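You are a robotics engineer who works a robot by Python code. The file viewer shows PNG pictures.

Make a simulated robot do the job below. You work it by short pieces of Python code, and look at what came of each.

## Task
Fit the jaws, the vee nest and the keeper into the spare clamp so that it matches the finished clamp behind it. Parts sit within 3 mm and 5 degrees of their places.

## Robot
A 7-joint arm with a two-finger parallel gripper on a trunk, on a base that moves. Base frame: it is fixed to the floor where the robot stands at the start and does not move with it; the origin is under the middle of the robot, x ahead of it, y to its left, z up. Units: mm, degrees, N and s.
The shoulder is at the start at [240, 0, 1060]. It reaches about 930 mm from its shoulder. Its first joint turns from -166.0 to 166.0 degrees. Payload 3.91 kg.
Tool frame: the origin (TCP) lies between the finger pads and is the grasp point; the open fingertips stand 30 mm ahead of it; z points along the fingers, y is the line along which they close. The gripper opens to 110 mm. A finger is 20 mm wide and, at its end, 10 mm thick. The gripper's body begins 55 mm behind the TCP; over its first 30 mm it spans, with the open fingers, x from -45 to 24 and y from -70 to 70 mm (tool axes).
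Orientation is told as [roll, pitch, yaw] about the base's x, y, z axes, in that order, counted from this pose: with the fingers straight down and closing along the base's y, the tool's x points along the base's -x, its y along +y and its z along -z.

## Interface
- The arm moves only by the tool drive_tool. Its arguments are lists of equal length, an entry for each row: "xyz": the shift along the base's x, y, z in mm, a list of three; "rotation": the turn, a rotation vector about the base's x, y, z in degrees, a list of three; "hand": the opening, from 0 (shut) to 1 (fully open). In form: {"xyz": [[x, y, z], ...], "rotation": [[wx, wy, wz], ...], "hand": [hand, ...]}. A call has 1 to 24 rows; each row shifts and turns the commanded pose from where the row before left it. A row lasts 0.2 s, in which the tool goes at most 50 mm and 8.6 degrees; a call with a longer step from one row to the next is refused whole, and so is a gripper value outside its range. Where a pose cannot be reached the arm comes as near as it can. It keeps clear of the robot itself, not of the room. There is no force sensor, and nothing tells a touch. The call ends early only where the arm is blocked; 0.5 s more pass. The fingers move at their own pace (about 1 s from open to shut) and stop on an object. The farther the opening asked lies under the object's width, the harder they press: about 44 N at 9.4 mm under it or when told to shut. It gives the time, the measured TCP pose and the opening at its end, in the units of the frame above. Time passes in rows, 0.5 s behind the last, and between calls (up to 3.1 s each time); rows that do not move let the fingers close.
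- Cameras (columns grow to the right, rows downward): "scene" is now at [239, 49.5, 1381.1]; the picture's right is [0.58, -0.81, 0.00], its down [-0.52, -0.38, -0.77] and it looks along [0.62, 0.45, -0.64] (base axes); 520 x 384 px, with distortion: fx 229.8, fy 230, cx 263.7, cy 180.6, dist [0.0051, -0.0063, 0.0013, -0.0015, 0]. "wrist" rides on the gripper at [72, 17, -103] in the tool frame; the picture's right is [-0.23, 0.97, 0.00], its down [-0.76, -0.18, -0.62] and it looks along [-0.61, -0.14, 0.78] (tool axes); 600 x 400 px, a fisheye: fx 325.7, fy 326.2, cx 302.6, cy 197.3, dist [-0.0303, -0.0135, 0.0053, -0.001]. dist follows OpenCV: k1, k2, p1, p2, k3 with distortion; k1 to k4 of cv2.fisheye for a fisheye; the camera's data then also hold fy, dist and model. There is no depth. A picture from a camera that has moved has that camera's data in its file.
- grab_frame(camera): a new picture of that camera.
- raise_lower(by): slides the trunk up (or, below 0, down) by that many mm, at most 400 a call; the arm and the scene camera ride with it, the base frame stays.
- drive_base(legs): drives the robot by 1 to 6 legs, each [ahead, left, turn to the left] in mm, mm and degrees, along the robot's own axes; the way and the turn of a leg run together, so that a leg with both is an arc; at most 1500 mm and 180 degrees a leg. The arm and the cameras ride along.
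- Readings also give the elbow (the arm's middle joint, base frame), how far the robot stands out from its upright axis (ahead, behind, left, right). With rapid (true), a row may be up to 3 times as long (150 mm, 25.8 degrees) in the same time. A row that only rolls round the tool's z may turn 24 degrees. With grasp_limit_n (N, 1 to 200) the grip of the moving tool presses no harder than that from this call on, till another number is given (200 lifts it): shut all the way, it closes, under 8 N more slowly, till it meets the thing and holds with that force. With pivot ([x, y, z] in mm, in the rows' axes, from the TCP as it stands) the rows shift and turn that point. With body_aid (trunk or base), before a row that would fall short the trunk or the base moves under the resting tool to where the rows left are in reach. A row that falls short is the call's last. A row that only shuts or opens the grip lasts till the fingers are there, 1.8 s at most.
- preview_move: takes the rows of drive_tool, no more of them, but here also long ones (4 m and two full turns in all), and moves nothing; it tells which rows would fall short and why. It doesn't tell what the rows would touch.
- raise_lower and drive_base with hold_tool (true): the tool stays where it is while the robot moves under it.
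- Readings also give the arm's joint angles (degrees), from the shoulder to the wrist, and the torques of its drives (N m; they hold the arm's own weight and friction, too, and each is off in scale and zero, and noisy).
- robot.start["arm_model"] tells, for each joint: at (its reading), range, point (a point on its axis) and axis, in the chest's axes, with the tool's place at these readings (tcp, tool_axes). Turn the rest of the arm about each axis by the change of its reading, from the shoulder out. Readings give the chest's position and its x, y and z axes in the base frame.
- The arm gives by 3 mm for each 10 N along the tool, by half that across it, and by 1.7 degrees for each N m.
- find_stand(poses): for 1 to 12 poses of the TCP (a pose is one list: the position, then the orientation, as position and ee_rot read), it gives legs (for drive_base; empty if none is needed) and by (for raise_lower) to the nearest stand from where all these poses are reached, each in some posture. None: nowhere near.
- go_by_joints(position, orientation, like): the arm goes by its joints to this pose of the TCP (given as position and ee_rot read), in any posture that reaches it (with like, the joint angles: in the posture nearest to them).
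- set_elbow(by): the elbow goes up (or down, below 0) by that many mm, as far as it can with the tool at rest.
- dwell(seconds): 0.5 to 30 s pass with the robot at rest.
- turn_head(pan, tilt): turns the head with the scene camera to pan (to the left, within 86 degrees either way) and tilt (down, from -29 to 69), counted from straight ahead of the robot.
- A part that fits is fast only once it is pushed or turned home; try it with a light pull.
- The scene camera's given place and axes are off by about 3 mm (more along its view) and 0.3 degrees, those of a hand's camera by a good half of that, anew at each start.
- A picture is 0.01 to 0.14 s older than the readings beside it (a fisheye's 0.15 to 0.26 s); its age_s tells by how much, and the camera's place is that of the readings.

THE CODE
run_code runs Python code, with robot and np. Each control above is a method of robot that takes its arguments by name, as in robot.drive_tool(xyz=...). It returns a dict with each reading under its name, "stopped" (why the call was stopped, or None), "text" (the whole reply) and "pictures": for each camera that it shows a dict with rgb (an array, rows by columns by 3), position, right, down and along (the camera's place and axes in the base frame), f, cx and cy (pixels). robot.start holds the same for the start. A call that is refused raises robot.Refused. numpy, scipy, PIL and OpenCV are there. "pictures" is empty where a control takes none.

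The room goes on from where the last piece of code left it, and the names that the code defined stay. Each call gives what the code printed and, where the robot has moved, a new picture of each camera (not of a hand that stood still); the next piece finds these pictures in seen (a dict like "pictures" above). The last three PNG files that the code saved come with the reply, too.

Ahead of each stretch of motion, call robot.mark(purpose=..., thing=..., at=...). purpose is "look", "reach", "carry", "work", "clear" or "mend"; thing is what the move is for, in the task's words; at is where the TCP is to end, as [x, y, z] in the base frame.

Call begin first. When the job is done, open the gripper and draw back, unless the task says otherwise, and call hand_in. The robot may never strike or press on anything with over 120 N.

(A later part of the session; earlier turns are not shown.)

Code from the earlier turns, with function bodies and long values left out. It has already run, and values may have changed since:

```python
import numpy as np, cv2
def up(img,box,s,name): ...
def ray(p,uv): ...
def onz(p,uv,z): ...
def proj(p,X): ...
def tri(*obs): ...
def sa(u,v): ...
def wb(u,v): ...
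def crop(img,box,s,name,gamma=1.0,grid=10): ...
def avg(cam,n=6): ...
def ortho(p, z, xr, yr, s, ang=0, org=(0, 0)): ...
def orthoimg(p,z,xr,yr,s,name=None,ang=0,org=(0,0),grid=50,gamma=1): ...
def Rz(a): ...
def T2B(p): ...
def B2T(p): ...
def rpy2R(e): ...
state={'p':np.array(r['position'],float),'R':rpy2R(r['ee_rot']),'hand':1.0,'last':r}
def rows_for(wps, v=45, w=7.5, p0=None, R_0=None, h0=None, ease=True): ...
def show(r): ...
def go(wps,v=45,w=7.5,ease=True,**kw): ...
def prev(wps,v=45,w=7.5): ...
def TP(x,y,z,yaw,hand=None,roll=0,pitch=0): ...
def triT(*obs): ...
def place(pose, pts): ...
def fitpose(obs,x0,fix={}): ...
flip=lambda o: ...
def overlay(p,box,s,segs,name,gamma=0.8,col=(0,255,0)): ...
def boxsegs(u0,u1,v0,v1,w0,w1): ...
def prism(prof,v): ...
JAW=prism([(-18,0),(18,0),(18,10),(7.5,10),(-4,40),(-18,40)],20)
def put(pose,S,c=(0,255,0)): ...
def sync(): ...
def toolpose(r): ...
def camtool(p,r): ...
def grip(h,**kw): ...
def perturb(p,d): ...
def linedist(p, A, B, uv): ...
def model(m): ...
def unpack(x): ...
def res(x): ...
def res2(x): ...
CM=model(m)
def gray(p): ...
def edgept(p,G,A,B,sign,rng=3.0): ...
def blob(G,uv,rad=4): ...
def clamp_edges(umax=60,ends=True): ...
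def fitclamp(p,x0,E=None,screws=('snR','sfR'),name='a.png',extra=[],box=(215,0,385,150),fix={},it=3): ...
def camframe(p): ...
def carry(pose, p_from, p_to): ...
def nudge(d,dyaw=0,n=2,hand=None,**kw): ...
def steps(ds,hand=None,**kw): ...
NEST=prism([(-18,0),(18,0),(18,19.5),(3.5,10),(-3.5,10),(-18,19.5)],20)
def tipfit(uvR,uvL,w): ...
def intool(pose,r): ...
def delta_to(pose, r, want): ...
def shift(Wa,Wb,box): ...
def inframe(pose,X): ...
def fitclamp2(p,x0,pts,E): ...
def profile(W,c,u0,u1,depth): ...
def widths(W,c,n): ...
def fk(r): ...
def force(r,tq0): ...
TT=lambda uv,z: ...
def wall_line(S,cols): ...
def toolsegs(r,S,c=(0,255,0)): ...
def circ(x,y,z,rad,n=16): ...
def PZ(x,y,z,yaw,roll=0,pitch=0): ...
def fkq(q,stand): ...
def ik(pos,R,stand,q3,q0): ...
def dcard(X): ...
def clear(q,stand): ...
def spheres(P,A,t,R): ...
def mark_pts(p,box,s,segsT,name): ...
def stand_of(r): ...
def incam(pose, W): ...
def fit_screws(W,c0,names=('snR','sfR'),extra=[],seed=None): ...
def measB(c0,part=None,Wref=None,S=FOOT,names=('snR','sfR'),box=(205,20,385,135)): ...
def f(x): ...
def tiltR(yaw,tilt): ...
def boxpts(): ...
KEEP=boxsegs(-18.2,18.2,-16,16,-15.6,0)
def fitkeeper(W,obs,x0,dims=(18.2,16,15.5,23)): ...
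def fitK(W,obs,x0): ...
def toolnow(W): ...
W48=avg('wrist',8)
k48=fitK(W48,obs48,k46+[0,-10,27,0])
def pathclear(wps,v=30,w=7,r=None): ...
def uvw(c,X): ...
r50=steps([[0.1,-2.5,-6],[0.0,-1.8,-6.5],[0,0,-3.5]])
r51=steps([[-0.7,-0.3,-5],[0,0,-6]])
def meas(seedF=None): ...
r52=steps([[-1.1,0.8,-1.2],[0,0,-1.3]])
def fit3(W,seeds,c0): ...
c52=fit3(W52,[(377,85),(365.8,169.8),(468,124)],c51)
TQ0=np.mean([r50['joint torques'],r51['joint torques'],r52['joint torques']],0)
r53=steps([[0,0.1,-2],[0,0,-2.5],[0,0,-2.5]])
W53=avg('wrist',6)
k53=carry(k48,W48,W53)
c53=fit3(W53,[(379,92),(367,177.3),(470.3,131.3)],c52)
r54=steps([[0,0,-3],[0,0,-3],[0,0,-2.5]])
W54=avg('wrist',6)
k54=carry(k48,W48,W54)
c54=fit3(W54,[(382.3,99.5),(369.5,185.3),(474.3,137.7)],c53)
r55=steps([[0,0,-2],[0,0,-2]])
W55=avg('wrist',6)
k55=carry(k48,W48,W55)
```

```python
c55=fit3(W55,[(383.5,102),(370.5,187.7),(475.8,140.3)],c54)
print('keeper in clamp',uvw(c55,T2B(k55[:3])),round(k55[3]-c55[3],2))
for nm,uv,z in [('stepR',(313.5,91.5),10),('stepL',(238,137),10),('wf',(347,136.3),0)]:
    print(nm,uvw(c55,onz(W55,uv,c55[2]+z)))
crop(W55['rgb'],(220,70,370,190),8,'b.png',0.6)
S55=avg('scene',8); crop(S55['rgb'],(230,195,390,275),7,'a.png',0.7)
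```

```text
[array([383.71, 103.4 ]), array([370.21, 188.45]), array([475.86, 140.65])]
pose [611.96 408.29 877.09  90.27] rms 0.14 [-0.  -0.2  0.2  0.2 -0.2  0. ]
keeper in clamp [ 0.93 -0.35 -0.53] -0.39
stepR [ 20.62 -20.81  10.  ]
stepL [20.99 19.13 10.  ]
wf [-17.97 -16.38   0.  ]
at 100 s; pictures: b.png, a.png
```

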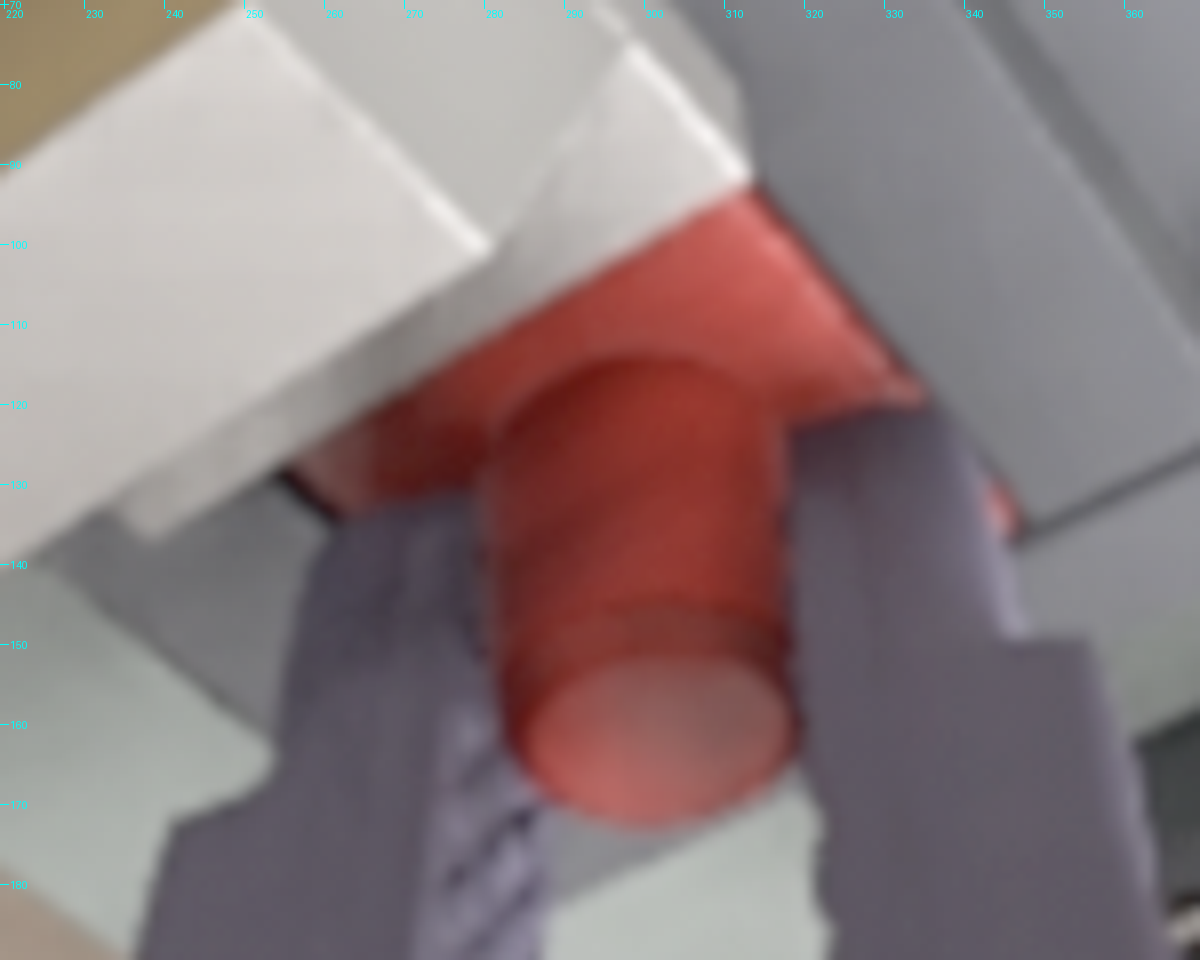

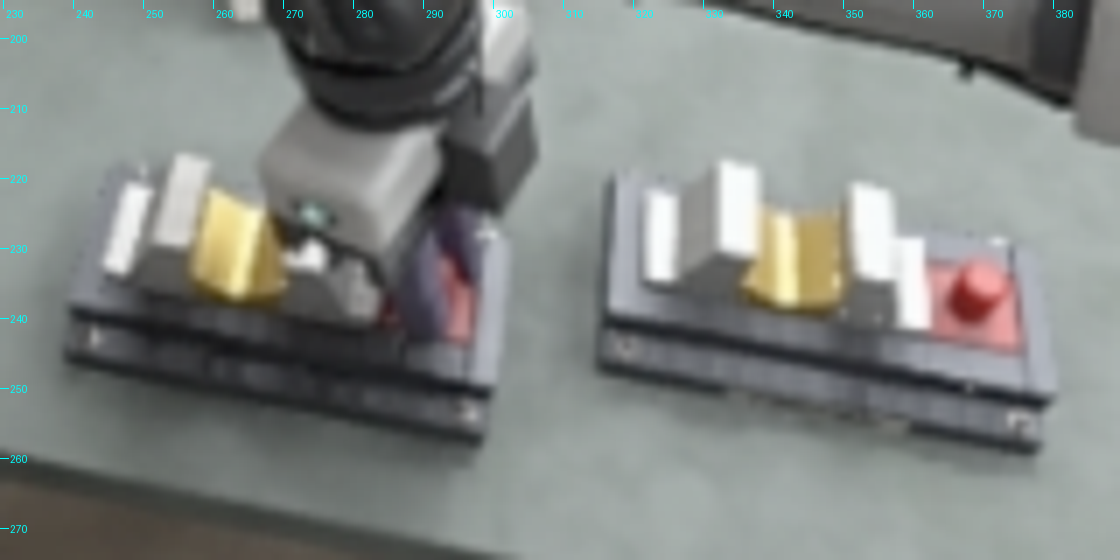

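```python
pT=B2T(state['p']); print(pT)
end=[590,460,1040]
wps=[TP(pT[0],pT[1],pT[2]+45,248.5,hand=0.3,pitch=-15),TP(*end,248.5,hand=1.0,pitch=0)]
pathclear(wps,35,7); prev(wps,35,7)
robot.mark(purpose='clear',thing='keeper',at=T2B(end).round(0).tolist())
r56=steps([[0,0,1.5],[0,0,1],[0,0,0],[0,0,0]],hand=0.28)
print(force(r56,TQ0))
if r56['width']>24 and not r56['stopped']:
    r57=go(wps,35,7)
    W57=avg('wrist',8); S57=avg('scene',8)
    crop(S57['rgb'],(230,195,390,275),7,'a.png',0.7)
    crop(W57['rgb'],(150,0,500,240),4,'b.png',0.7,grid=20)
```

```text
[615.3 413.3 909. ]
[615. 413. 924.] [  69.  101. -102.  132.  -88.   89.    4.] 0.0 (125, 'cam', 233, 'cam')
[615. 413. 953.] [  69.  112. -102.  132.  -80.   82.    2.] 0.0 (139, 'cam', 233, 'cam')
[608. 426. 978.] [  70.  124. -102.  134.  -71.   70.   -1.] 0.0 (162, 'cam', 226, 'cam')
[ 601.  440. 1003.] [  68.  124. -102.  132.  -67.   69.   -3.] 20.6 (157, 'cam', 216, 'cam')
[ 594.  453. 1028.] [  67.  124. -102.  130.  -60.   69.   -7.] 38.9 (153, 'cam', 208, 'cam')
[ 590.  460. 1040.] [  67.  124. -102.  128.  -57.   68.  -10.] 46.8 (151, 'cam', 206, 'cam')
6 every row is in reach
t 101.1 pos [539.8, 507.9, 911.9] T [614.8 414.  911.9] rot [0.1, -15.1, -102.6] w 30.7 stopped None
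  err(T) meas-cmd [-0.52  0.69  0.4 ] joints [70.0, 97.2, -102.2, 131.9, -91.5, 91.1, 5.0] elbowT [ 502.  136. 1196.] tq [0.4, 12.29, 7.69, 0.31, -0.08, 0.02, 0.04]
[0.5 0.1 0.1]
t 102.9 pos [507.6, 549.0, 1039.5] T [ 589.6  459.8 1039.5] rot [0.1, 0.0, -102.4] w 109.6 stopped None
  err(T) meas-cmd [-0.35 -0.25 -0.5 ] joints [76.4, 100.6, -77.0, 138.5, -73.4, 90.5, 6.9] elbowT [ 465.  120. 1231.] tq [0.26, 10.78, 7.11, -2.06, -0.08, -0.17, 0.03]
at 103 s; pictures: scene, wrist, a.png, b.png
```

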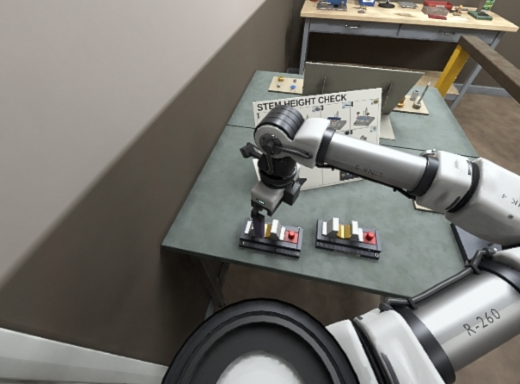

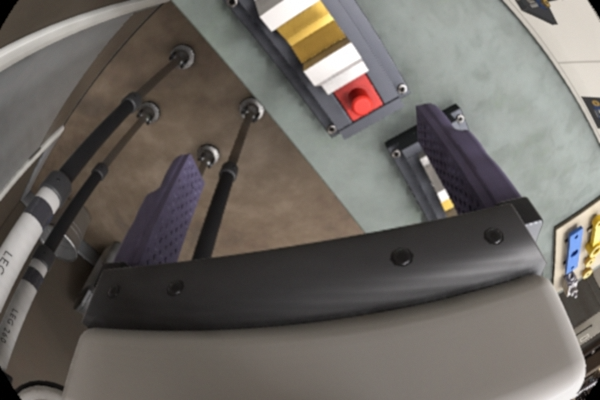

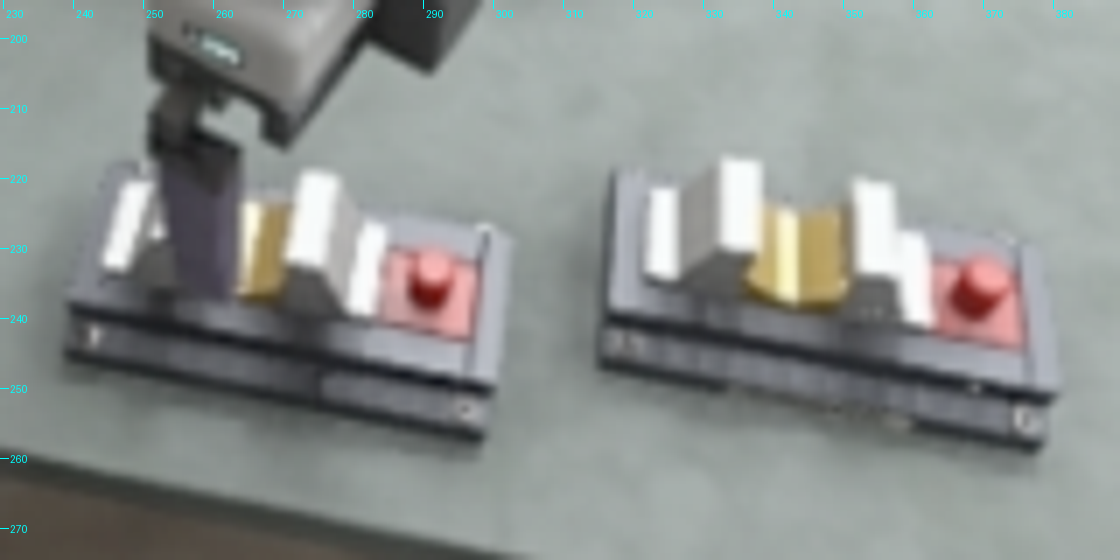

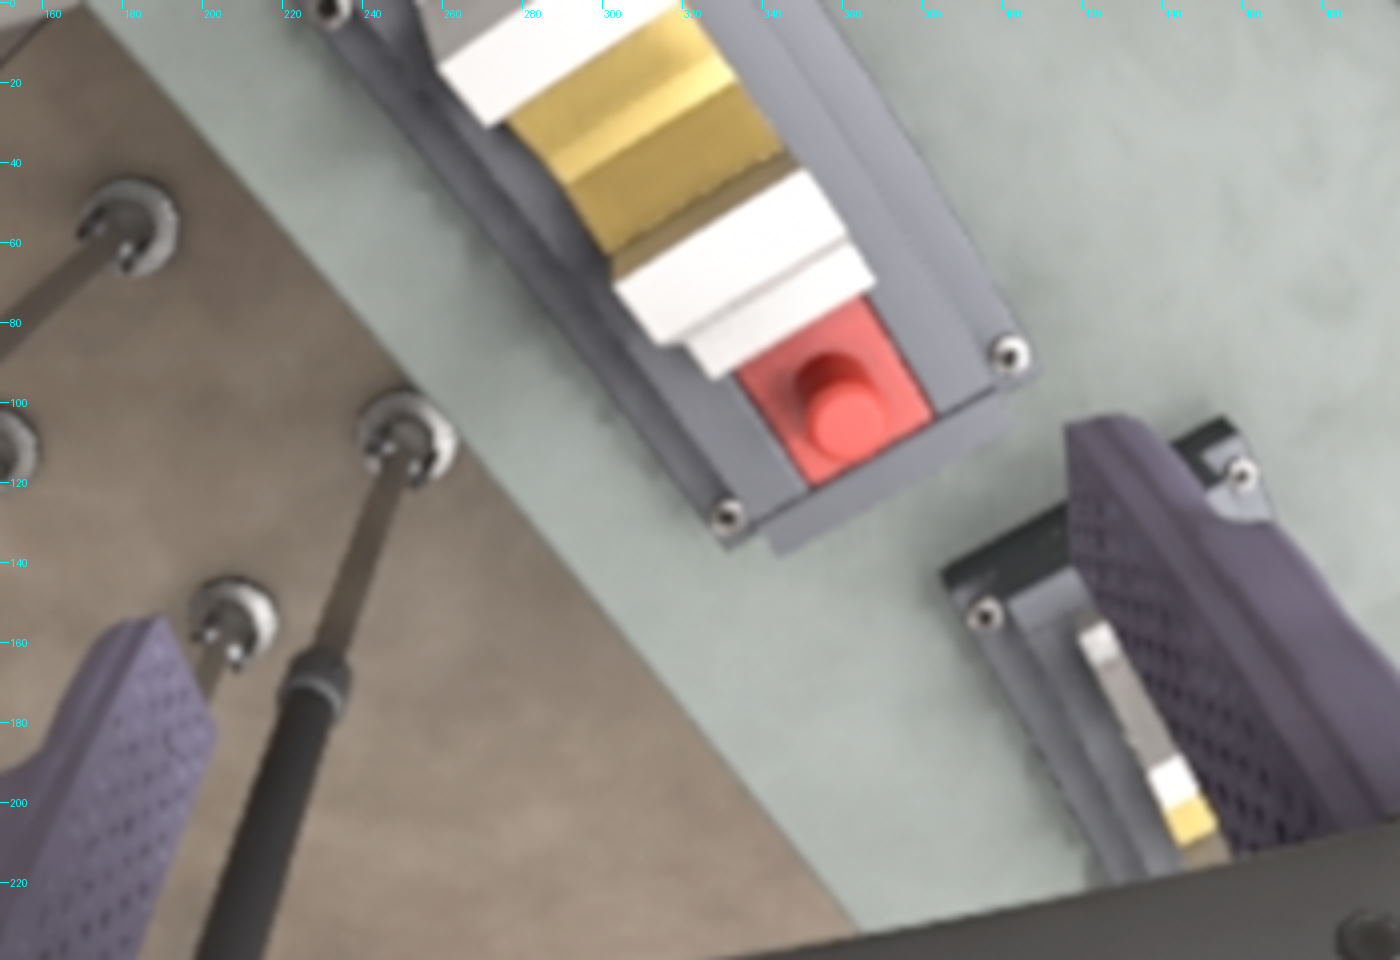

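```python
G=gray(W57)
sd={'sfR':(402,88.7),'snR':(331.3,128.8),'FsnL':(395.7,153.5),'FsfL':(460,118.3)}
ob=[(W57,CM[n],blob(G,s,1)) for n,s in sd.items()]+[(W57,CM['snL'],np.array((231.7,1.5)))]
c57=fitpose(ob,c55)
def part(u,az,v=0): return np.r_[B2T(place(c57,[u,v,0])[0]),c57[3]+az]
print(NEST)
S=put(part(110.4,0),JAW,(0,255,0))+put(part(37,180),JAW,(0,255,0))+put(part(73.7,0),NEST,(0,0,255))+put(part(0,0),KEEP[:0]+[s for s in KEEP if abs(s[0][2])<1e-6 and abs(s[1][2])<1e-6],(0,255,255))
overlay(W57,(235,0,415,145),7,S,'a.png',0.9)
for nm,uv,z in [('A top in L',(271.5,31.3),40),('A top out L',(258.7,16.7),40),('B top in L',(303,71),40),('B top in R',(350.5,41.7),40),('B step L',(328.3,94.5),10),('B step R',(368.3,69.7),10),('keeper L',(352.7,121),0),('keeper R',(382.7,103.3),0),('knob',(361,105.7),22.8)]:
    print(nm,uvw(c57,onz(W57,uv,c57[2]+z)))
crop(S57['rgb'],(140,60,520,330),3,'b.png',0.8,grid=0)
crop(robot.start['pictures']['scene']['rgb'],(0,0,520,384),2,'c.png',0.8,grid=0)
```

```text
pose [612.08 411.27 870.75  89.67] rms 1.71 [-1.5  0.1 -0.8 -0.2 -2.4 -0.8  4.3  0.1  1.   0.8]
[((-18, 20, 0), (18, 20, 0)), ((-18, -20, 0), (18, -20, 0)), ((-18, 20, 0), (-18, -20, 0)), ((18, 20, 0), (18, 20, 19.5)), ((18, -20, 0), (18, -20, 19.5)), ((18, 20, 0), (18, -20, 0)), ((18, 20, 19.5), (3.5, 20, 10)), ((18, -20, 19.5), (3.5, -20, 10)), ((18, 20, 19.5), (18, -20, 19.5)), ((3.5, 20, 10), (-3.5, 20, 10)), ((3.5, -20, 10), (-3.5, -20, 10)), ((3.5, 20, 10), (3.5, -20, 10)), ((-3.5, 20, 10), (-18, 20, 19.5)), ((-3.5, -20, 10), (-18, -20, 19.5)), ((-3.5, 20, 10), (-3.5, -20, 10)), ((-18, 20, 19.5), (-18, 20, 0)), ((-18, -20, 19.5), (-18, -20, 0)), ((-18, 20, 19.5), (-18, -20, 19.5))]
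A top in L [92.77 19.91 40.  ]
A top out L [107.03  20.59  40.  ]
B top in L [54.98 19.12 40.  ]
B top in R [ 55.3  -21.84  40.  ]
B step L [18.26 18.1  10.  ]
B step R [ 19.41 -22.34  10.  ]
keeper L [-19.85  14.59   0.  ]
keeper R [-19.11 -18.03   0.  ]
knob [-0.38 -1.22 22.8 ]
at 103 s; pictures: a.png, b.png, c.png
```

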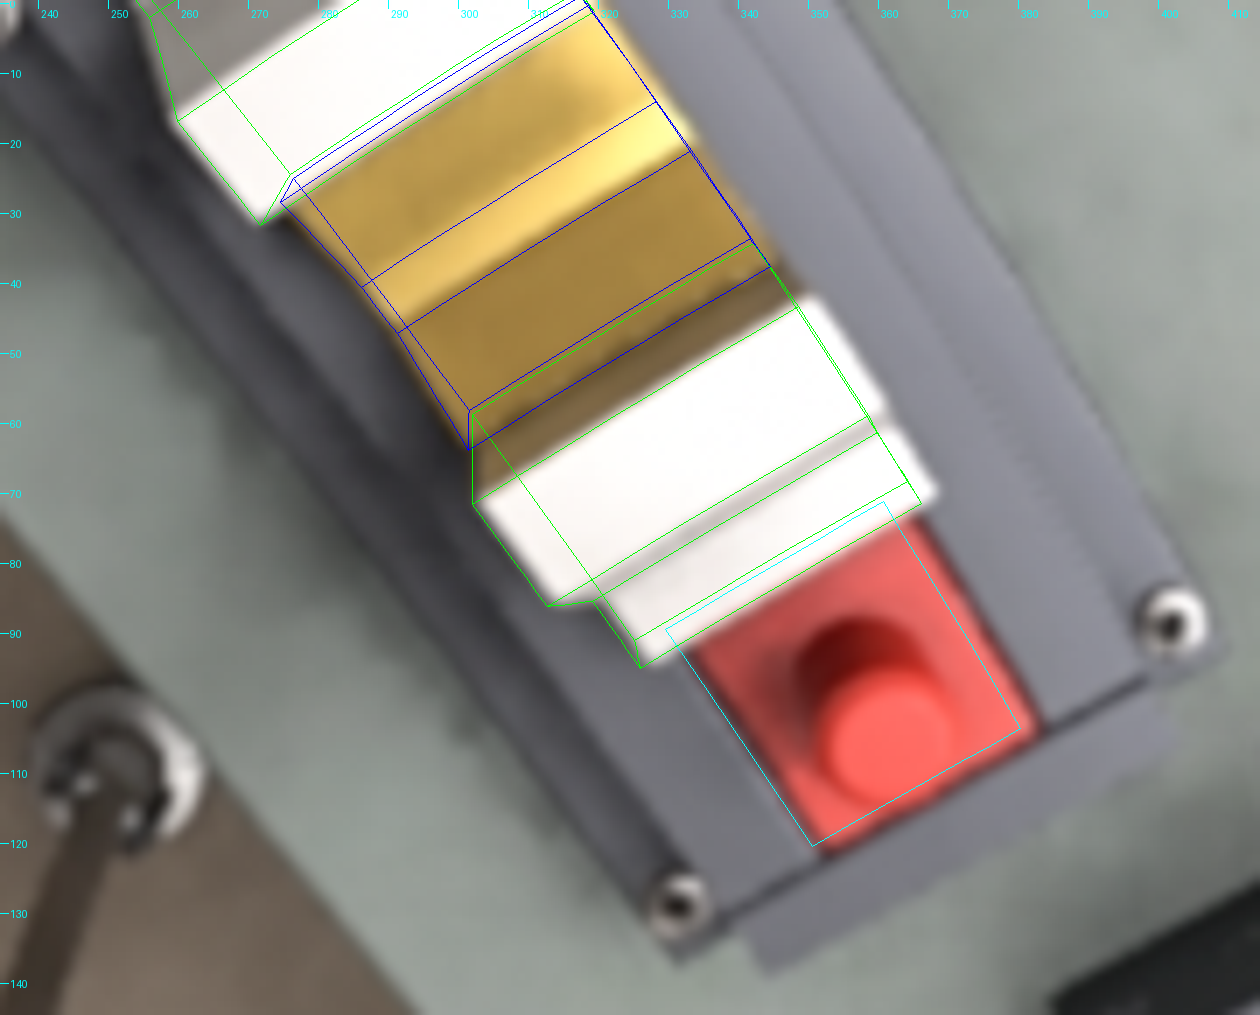

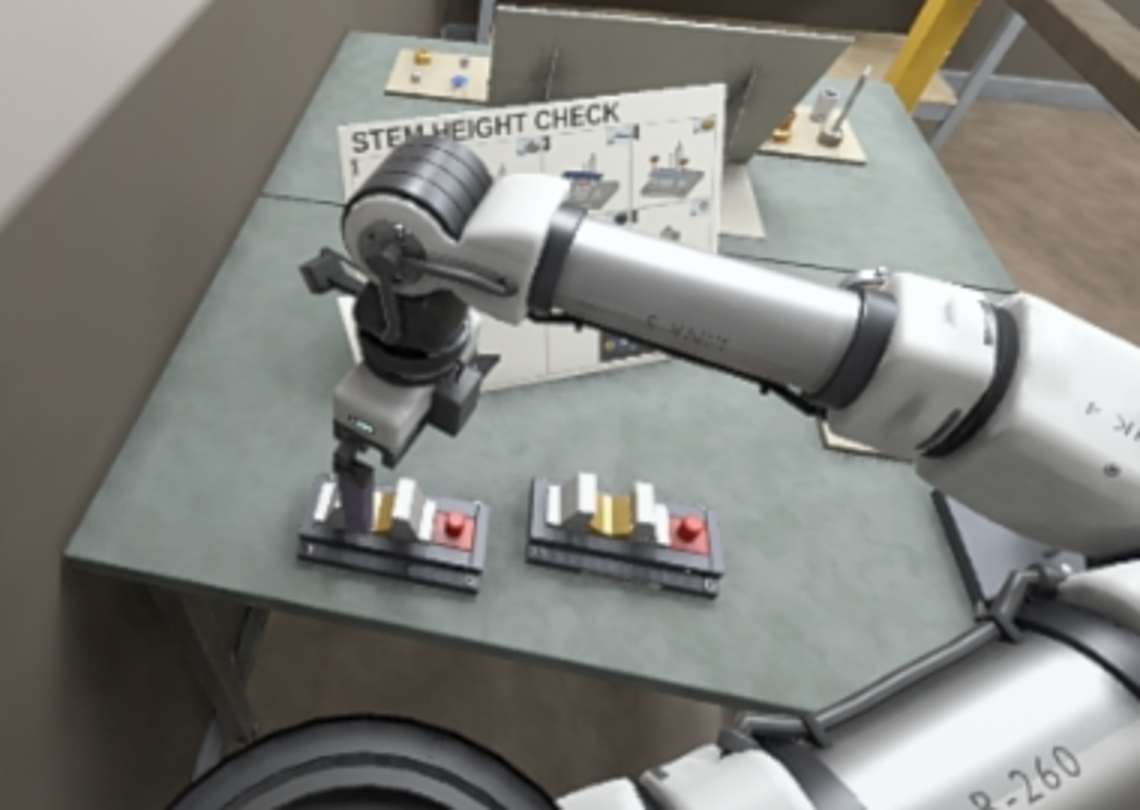

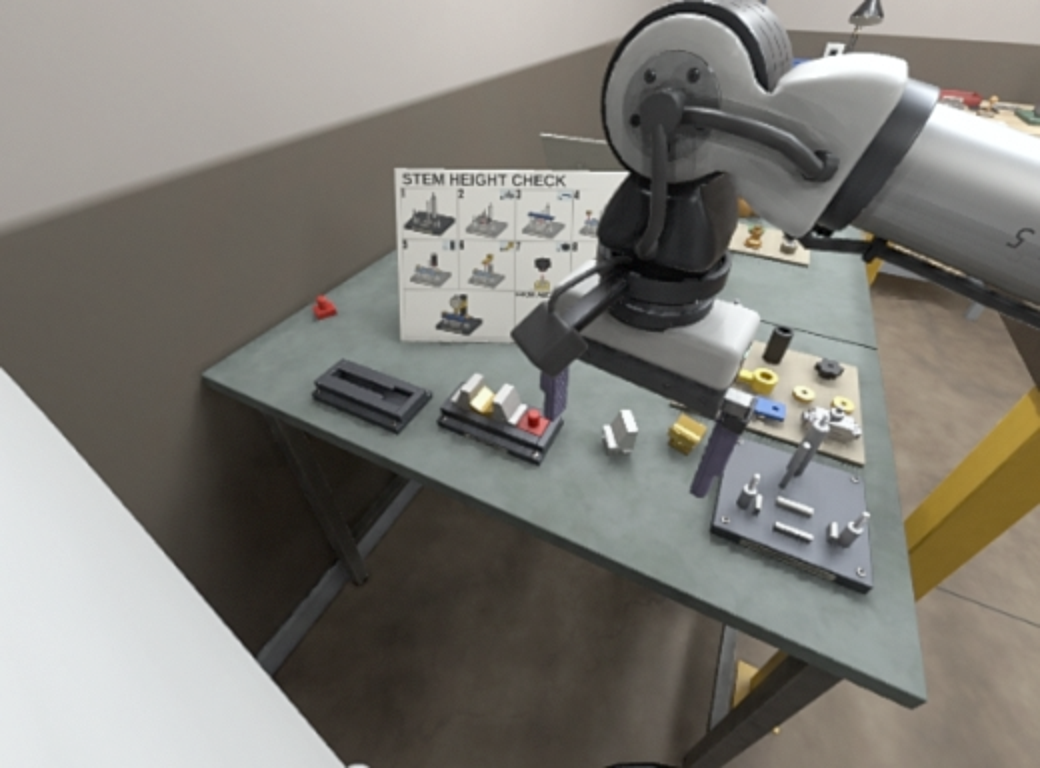

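```python
print([o[2].round(1) for o in ob])
c57=fitpose([o for i,o in enumerate(ob) if i!=3],c55)
for nm,uv,z,want in [('A top in L',(271.5,31.3),40,92.4),('A top out L',(258.7,16.7),40,106.4),('B top in L',(303,71),40,55),('B top in R',(350.5,41.7),40,55),('B step L',(328.3,94.5),10,19),('B step R',(368.3,69.7),10,19),('nest groove L',(291.5,45.7),10,70.2),('nest groove R',(334,19),10,70.2),('keeper L',(352.7,121),0,-18.2),('keeper R',(382.7,103.3),0,-18.2),('knob',(361,105.7),22.8,0)]:
    print(nm,uvw(c57,onz(W57,uv,c57[2]+z)),'want u',want)
print(state['last']['width'])
```

```text
[array([401. ,  89.1]), array([330.7, 128.8]), array([395.8, 154.1]), array([452.7, 118.9]), array([231.7,   1.5])]
pose [613.35 412.35 874.97  89.95] rms 0.3 [ 0.4 -0.1  0.2  0.4 -0.5 -0.3 -0.1 -0. ]
A top in L [92.11 20.02 40.  ] want u 92.4
A top out L [106.11  20.63  40.  ] want u 106.4
B top in L [55.   19.43 40.  ] want u 55
B top in R [ 55.12 -20.78  40.  ] want u 55
B step L [18.76 18.69 10.  ] want u 19
B step R [ 19.7 -21.1  10. ] want u 19
nest groove L [70.76 19.39 10.  ] want u 70.2
nest groove R [ 70.78 -20.5   10.  ] want u 70.2
keeper L [-18.84  15.43   0.  ] want u -18.2
keeper R [-18.26 -16.69   0.  ] want u -18.2
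knob [ 0.42 -0.24 22.8 ] want u 0
109.6
at 103 s; pictures: none, as the robot has not moved
```

Request:
hand_in()

```text
Handed in.
```

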